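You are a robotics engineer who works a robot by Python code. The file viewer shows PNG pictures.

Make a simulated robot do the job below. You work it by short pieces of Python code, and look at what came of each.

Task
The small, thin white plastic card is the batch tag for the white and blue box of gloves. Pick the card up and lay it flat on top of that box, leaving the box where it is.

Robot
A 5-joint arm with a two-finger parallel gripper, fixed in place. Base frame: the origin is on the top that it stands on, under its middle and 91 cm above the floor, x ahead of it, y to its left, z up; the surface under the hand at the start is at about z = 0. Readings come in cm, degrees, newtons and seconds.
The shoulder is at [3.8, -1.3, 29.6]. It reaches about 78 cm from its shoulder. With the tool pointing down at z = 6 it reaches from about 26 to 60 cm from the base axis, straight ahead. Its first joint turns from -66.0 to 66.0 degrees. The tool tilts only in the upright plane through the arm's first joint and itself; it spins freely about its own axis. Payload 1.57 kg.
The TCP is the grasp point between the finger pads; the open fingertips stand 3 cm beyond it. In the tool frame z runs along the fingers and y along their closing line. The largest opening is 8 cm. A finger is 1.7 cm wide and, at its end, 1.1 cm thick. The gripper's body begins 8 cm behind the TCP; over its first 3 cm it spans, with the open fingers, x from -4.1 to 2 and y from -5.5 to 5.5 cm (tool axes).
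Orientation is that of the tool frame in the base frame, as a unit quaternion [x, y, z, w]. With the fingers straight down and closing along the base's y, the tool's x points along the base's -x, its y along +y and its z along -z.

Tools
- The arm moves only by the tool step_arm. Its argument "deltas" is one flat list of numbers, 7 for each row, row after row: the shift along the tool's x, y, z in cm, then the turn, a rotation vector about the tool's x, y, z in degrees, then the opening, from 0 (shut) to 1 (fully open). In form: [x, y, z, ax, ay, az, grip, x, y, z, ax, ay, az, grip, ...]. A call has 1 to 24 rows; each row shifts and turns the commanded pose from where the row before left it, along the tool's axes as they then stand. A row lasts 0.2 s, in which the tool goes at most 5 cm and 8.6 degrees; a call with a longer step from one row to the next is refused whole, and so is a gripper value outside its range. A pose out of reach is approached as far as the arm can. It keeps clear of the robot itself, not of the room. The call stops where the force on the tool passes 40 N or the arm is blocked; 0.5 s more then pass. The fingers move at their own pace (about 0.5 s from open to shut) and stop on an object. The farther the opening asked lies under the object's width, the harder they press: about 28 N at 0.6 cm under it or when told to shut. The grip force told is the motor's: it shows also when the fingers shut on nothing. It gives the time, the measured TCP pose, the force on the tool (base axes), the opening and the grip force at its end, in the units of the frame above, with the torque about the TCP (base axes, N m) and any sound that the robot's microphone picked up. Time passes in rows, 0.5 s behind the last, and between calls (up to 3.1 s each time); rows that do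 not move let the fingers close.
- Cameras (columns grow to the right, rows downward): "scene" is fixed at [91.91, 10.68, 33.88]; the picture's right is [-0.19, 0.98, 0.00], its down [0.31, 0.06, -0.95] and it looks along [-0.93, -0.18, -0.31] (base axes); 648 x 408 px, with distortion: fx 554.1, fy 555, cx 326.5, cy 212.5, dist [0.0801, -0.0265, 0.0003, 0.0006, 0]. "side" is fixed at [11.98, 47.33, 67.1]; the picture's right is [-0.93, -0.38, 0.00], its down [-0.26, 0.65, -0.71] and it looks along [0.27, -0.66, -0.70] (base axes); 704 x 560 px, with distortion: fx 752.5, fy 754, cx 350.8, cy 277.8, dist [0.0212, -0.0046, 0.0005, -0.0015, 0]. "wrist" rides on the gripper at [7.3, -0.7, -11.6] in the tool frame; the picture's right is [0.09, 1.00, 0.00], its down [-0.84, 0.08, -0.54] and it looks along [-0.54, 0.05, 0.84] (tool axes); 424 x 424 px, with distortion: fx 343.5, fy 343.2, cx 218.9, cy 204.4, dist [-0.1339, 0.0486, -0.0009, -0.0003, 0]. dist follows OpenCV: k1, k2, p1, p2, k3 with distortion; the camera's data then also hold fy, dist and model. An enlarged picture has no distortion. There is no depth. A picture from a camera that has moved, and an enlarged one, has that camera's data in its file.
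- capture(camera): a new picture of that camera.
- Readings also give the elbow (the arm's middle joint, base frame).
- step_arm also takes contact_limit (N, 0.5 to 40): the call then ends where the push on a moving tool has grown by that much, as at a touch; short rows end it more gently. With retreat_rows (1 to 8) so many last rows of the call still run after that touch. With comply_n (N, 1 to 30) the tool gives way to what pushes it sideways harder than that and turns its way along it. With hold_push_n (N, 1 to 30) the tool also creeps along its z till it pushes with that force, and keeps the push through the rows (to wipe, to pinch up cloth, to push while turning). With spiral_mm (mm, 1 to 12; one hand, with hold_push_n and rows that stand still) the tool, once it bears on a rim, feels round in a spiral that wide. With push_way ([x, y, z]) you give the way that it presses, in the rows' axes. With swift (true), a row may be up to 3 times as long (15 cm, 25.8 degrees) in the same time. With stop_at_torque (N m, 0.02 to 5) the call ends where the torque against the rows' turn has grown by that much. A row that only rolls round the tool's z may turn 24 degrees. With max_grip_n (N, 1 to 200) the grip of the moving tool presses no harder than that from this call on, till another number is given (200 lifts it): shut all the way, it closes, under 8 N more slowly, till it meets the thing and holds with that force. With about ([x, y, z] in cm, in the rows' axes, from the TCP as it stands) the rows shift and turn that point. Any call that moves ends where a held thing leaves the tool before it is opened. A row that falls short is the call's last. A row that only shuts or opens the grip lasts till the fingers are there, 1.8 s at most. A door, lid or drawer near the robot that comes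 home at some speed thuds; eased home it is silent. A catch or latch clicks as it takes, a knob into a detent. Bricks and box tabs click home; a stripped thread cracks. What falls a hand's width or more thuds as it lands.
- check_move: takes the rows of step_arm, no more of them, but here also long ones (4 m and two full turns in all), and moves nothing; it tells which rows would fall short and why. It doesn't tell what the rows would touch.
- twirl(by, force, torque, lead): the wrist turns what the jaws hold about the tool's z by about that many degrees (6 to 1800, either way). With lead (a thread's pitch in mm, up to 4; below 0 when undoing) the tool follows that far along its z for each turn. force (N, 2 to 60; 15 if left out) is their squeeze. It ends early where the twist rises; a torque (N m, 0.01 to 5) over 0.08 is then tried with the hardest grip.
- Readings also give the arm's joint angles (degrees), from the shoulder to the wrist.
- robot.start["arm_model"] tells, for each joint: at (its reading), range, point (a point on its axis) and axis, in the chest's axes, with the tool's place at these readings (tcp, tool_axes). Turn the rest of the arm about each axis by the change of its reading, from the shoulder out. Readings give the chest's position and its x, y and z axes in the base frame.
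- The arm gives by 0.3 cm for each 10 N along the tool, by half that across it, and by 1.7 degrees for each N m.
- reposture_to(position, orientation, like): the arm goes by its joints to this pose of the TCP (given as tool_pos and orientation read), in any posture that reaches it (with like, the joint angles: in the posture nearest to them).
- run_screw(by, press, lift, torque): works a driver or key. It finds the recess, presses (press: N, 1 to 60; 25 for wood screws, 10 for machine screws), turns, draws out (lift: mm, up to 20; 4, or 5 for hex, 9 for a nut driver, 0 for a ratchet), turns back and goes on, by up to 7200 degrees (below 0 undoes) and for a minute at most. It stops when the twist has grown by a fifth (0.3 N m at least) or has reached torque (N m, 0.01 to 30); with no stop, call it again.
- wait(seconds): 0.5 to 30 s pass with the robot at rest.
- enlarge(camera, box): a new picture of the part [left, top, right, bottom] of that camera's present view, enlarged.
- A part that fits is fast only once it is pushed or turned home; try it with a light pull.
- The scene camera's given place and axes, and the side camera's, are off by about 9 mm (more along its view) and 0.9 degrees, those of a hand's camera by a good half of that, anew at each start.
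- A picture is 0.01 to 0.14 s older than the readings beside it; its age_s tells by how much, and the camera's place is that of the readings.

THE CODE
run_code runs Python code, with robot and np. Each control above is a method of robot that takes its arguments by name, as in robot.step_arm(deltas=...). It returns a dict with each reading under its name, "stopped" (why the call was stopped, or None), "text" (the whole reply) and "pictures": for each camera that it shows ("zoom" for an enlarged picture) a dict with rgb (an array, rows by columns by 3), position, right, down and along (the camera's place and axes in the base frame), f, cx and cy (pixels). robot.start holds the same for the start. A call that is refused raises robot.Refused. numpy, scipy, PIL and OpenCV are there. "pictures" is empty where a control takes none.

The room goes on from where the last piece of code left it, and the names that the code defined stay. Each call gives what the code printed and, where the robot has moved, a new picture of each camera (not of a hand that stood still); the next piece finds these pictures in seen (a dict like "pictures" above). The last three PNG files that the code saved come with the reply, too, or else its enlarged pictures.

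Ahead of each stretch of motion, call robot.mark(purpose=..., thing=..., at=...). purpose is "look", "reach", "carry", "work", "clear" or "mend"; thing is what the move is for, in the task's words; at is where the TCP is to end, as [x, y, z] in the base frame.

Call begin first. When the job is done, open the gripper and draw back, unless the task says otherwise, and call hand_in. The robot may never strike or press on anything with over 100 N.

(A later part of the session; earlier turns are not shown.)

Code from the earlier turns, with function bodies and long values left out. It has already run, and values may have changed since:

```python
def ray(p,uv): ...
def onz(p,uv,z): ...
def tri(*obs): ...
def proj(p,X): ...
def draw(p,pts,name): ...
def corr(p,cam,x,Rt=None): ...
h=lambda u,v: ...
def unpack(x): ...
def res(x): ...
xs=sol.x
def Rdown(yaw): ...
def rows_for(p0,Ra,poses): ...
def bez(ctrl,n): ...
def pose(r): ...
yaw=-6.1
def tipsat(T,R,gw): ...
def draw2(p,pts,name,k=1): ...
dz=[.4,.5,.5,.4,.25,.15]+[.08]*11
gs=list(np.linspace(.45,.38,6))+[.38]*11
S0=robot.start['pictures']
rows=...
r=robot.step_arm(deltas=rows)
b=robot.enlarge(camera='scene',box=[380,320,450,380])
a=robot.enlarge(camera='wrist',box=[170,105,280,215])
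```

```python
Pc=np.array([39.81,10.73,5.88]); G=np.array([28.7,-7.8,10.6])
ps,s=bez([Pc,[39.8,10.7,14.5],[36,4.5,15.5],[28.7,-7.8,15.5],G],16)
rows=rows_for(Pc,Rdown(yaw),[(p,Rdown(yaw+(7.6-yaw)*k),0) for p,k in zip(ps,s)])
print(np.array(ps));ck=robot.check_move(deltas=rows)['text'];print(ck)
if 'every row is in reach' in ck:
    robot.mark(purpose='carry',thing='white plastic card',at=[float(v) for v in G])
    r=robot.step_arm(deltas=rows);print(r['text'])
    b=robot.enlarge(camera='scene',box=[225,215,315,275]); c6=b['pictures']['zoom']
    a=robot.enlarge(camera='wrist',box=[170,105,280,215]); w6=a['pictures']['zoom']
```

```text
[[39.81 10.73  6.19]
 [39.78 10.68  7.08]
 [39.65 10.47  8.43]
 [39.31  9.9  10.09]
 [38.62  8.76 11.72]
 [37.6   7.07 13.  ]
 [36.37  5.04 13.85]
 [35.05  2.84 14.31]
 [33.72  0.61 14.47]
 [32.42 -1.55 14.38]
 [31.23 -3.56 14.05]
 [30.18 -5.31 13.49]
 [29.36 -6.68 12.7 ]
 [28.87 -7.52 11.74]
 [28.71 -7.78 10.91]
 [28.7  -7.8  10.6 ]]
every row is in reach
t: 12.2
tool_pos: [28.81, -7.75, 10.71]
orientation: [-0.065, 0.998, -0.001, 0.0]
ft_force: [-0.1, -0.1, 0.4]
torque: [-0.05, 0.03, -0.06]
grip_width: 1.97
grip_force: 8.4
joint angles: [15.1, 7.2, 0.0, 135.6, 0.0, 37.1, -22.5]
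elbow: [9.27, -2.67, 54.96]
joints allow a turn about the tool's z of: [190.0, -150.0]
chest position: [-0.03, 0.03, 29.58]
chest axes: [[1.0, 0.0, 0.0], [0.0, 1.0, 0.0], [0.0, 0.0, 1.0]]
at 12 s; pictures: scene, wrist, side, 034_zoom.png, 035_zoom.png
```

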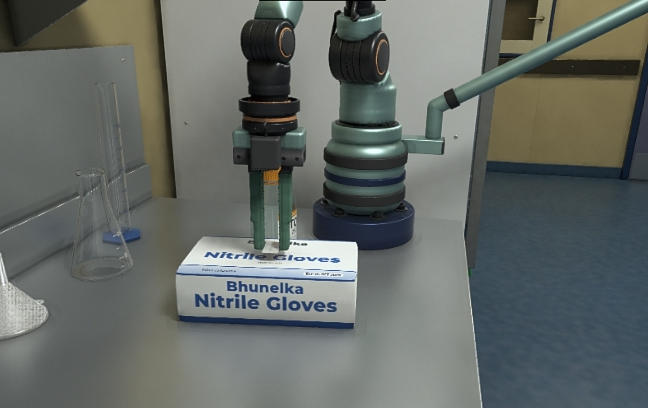

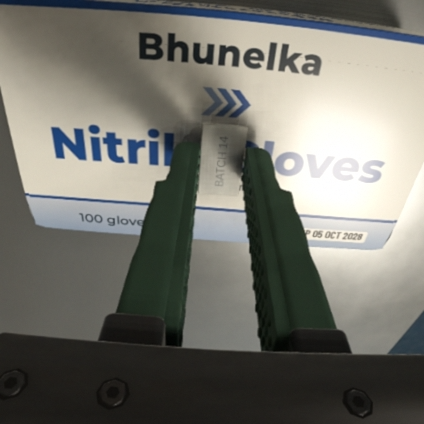

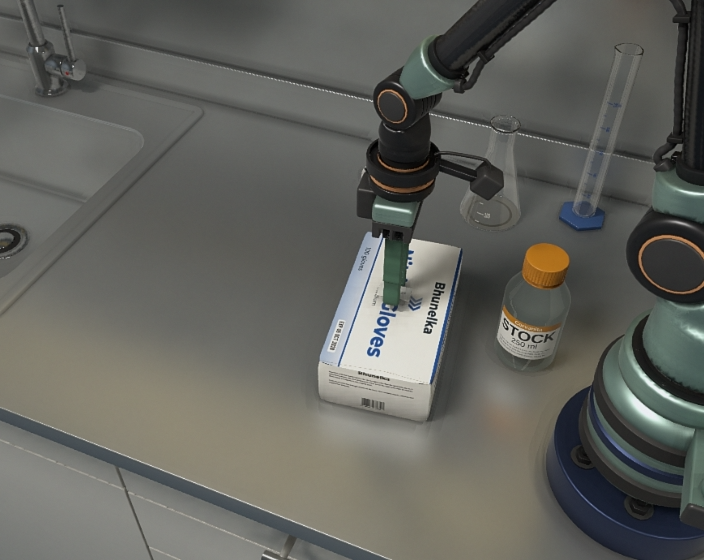

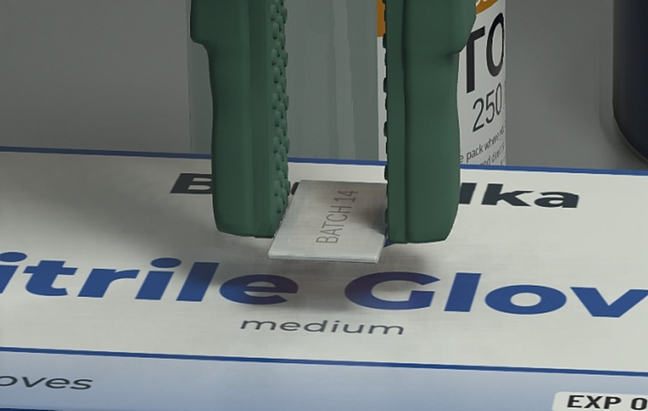

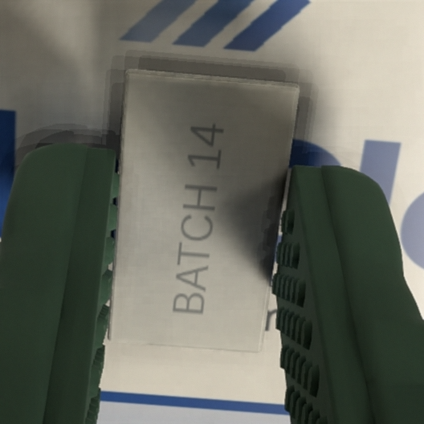

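```python
robot.mark(purpose='carry',thing='white plastic card',at=[28.7,-7.8,9.5])
rows=[]
for d in [.25,.25,.15]+[.08]*12: rows+=[0,0,d,0,0,0,0]
r=robot.step_arm(deltas=rows,contact_limit=2.0);print(r['text'])
b=robot.enlarge(camera='scene',box=[225,220,315,280]); c7=b['pictures']['zoom']
a=robot.enlarge(camera='wrist',box=[170,105,280,215]); w7=a['pictures']['zoom']
```

```text
t: 14.7
tool_pos: [28.74, -7.88, 9.6]
orientation: [-0.065, 0.998, -0.001, 0.0]
ft_force: [-0.4, 0.6, 0.6]
torque: [0.04, -0.03, -0.03]
grip_width: 1.97
grip_force: 7.9
joint angles: [15.3, 9.4, 0.0, 136.0, 0.0, 34.6, -22.7]
elbow: [10.22, -2.89, 54.67]
joints allow a turn about the tool's z of: [190.0, -150.0]
chest position: [-0.03, 0.03, 29.58]
chest axes: [[1.0, 0.0, 0.0], [0.0, 1.0, 0.0], [0.0, 0.0, 1.0]]
stopped in row 10: the force on the tool changed by as much as was asked; the commanded pose now lies on the row's line, as far along as the tool got
at 15 s; pictures: scene, wrist, side, 038_zoom.png, 039_zoom.png
```

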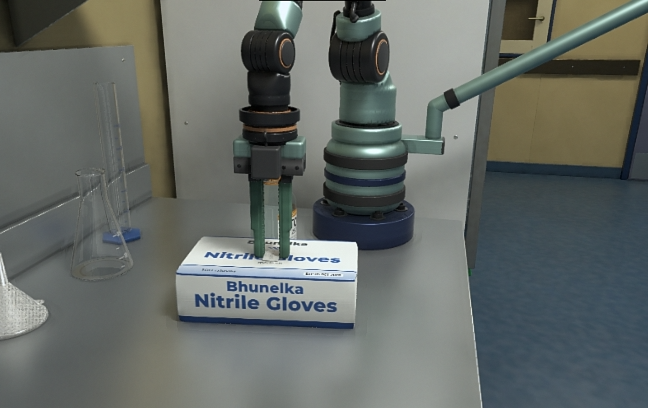

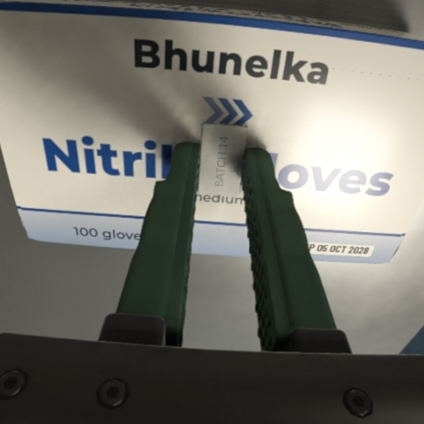

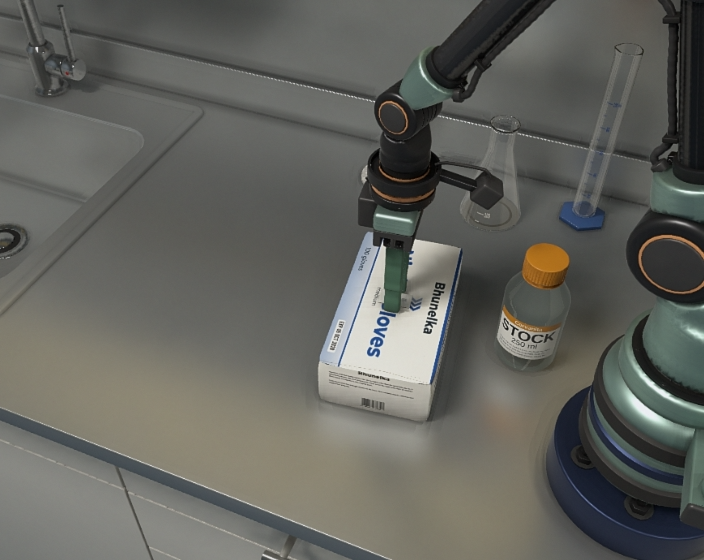

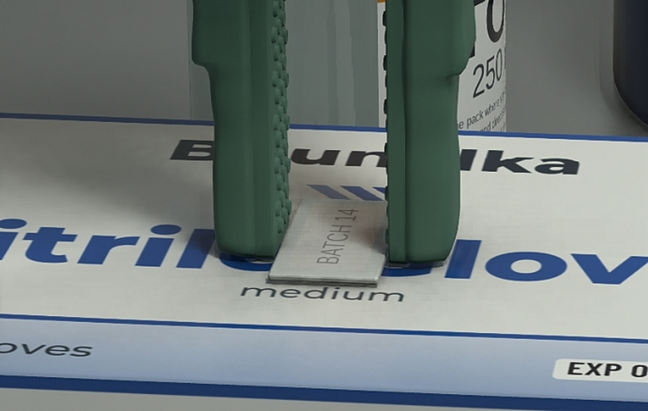

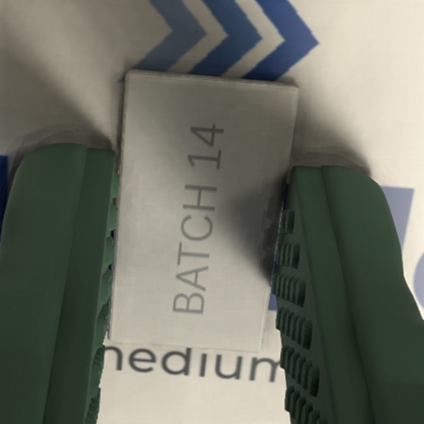

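```python
robot.mark(purpose='clear',thing='white plastic card',at=[28.74,-7.88,20.6])
rows=[0,0,0,0,0,0,.38]
for d,g in zip((.2,.7,1.4,2.1,2.4,2.1,1.4,.7),(.4,.45,.55,.7,.85,1,1,1)): rows+=[0,0,-d,0,0,0,g]
r=robot.step_arm(deltas=rows);print(r['text'])
b=robot.enlarge(camera='scene',box=[235,232,305,277]); c8=b['pictures']['zoom']
a=robot.enlarge(camera='side',box=[300,215,480,435]); s8=a['pictures']['zoom']
c=robot.enlarge(camera='scene',box=[165,220,375,340])
```

```text
t: 17.1
tool_pos: [28.59, -7.77, 20.57]
orientation: [-0.065, 0.998, -0.001, 0.002]
ft_force: [1.1, -0.6, -1.1]
torque: [-0.01, 0.01, 0.02]
grip_width: 7.98
grip_force: 0.2
joint angles: [15.1, -9.1, 0.0, 129.6, 0.0, 59.2, -22.6]
elbow: [2.22, -0.79, 55.37]
joints allow a turn about the tool's z of: [190.0, -150.0]
chest position: [-0.03, 0.03, 29.58]
chest axes: [[1.0, 0.0, 0.0], [0.0, 1.0, 0.0], [0.0, 0.0, 1.0]]
at 17 s; pictures: scene, wrist, side, 042_zoom.png, 043_zoom.png, 044_zoom.png
```

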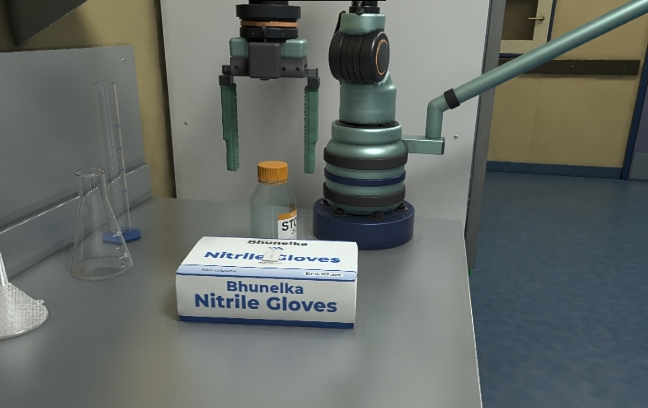

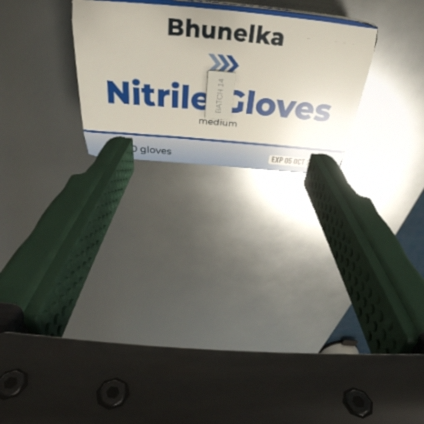

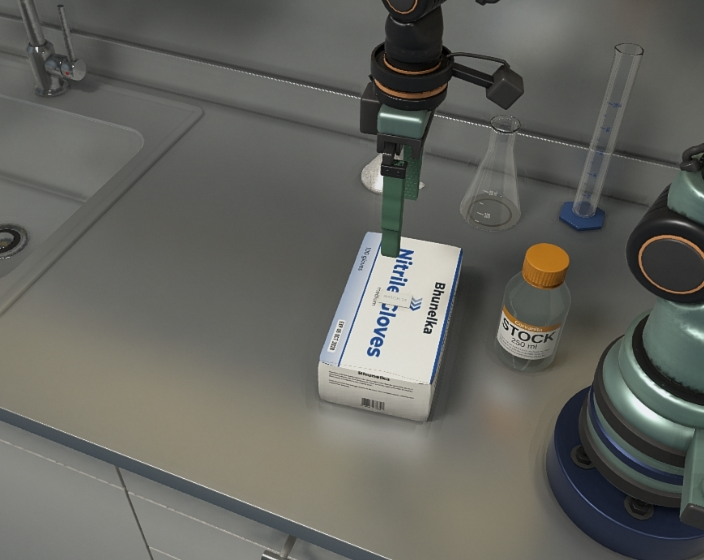

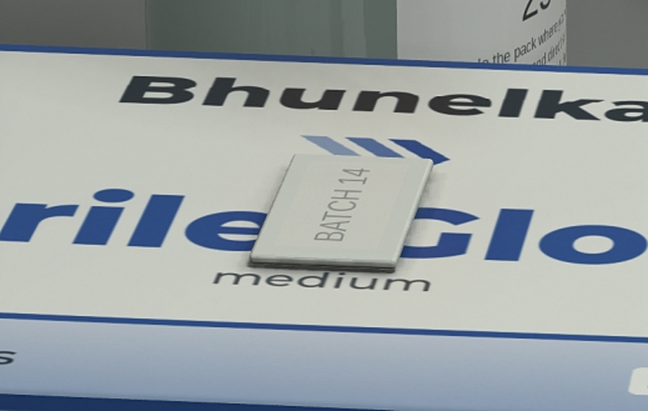

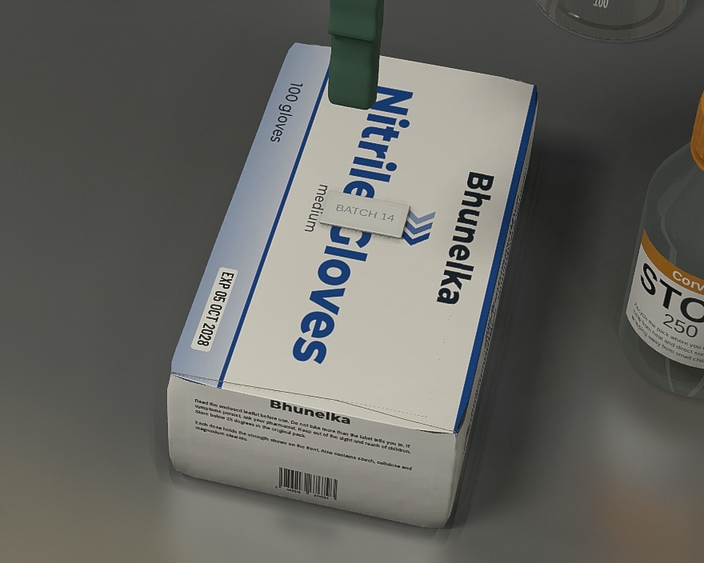

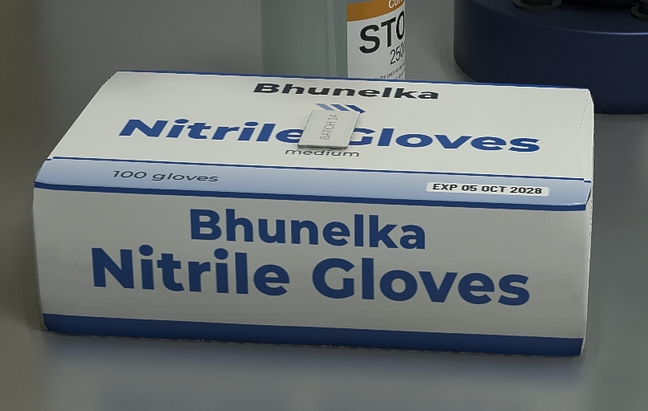

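Request:
hand_in()

```text
Handed in.
```

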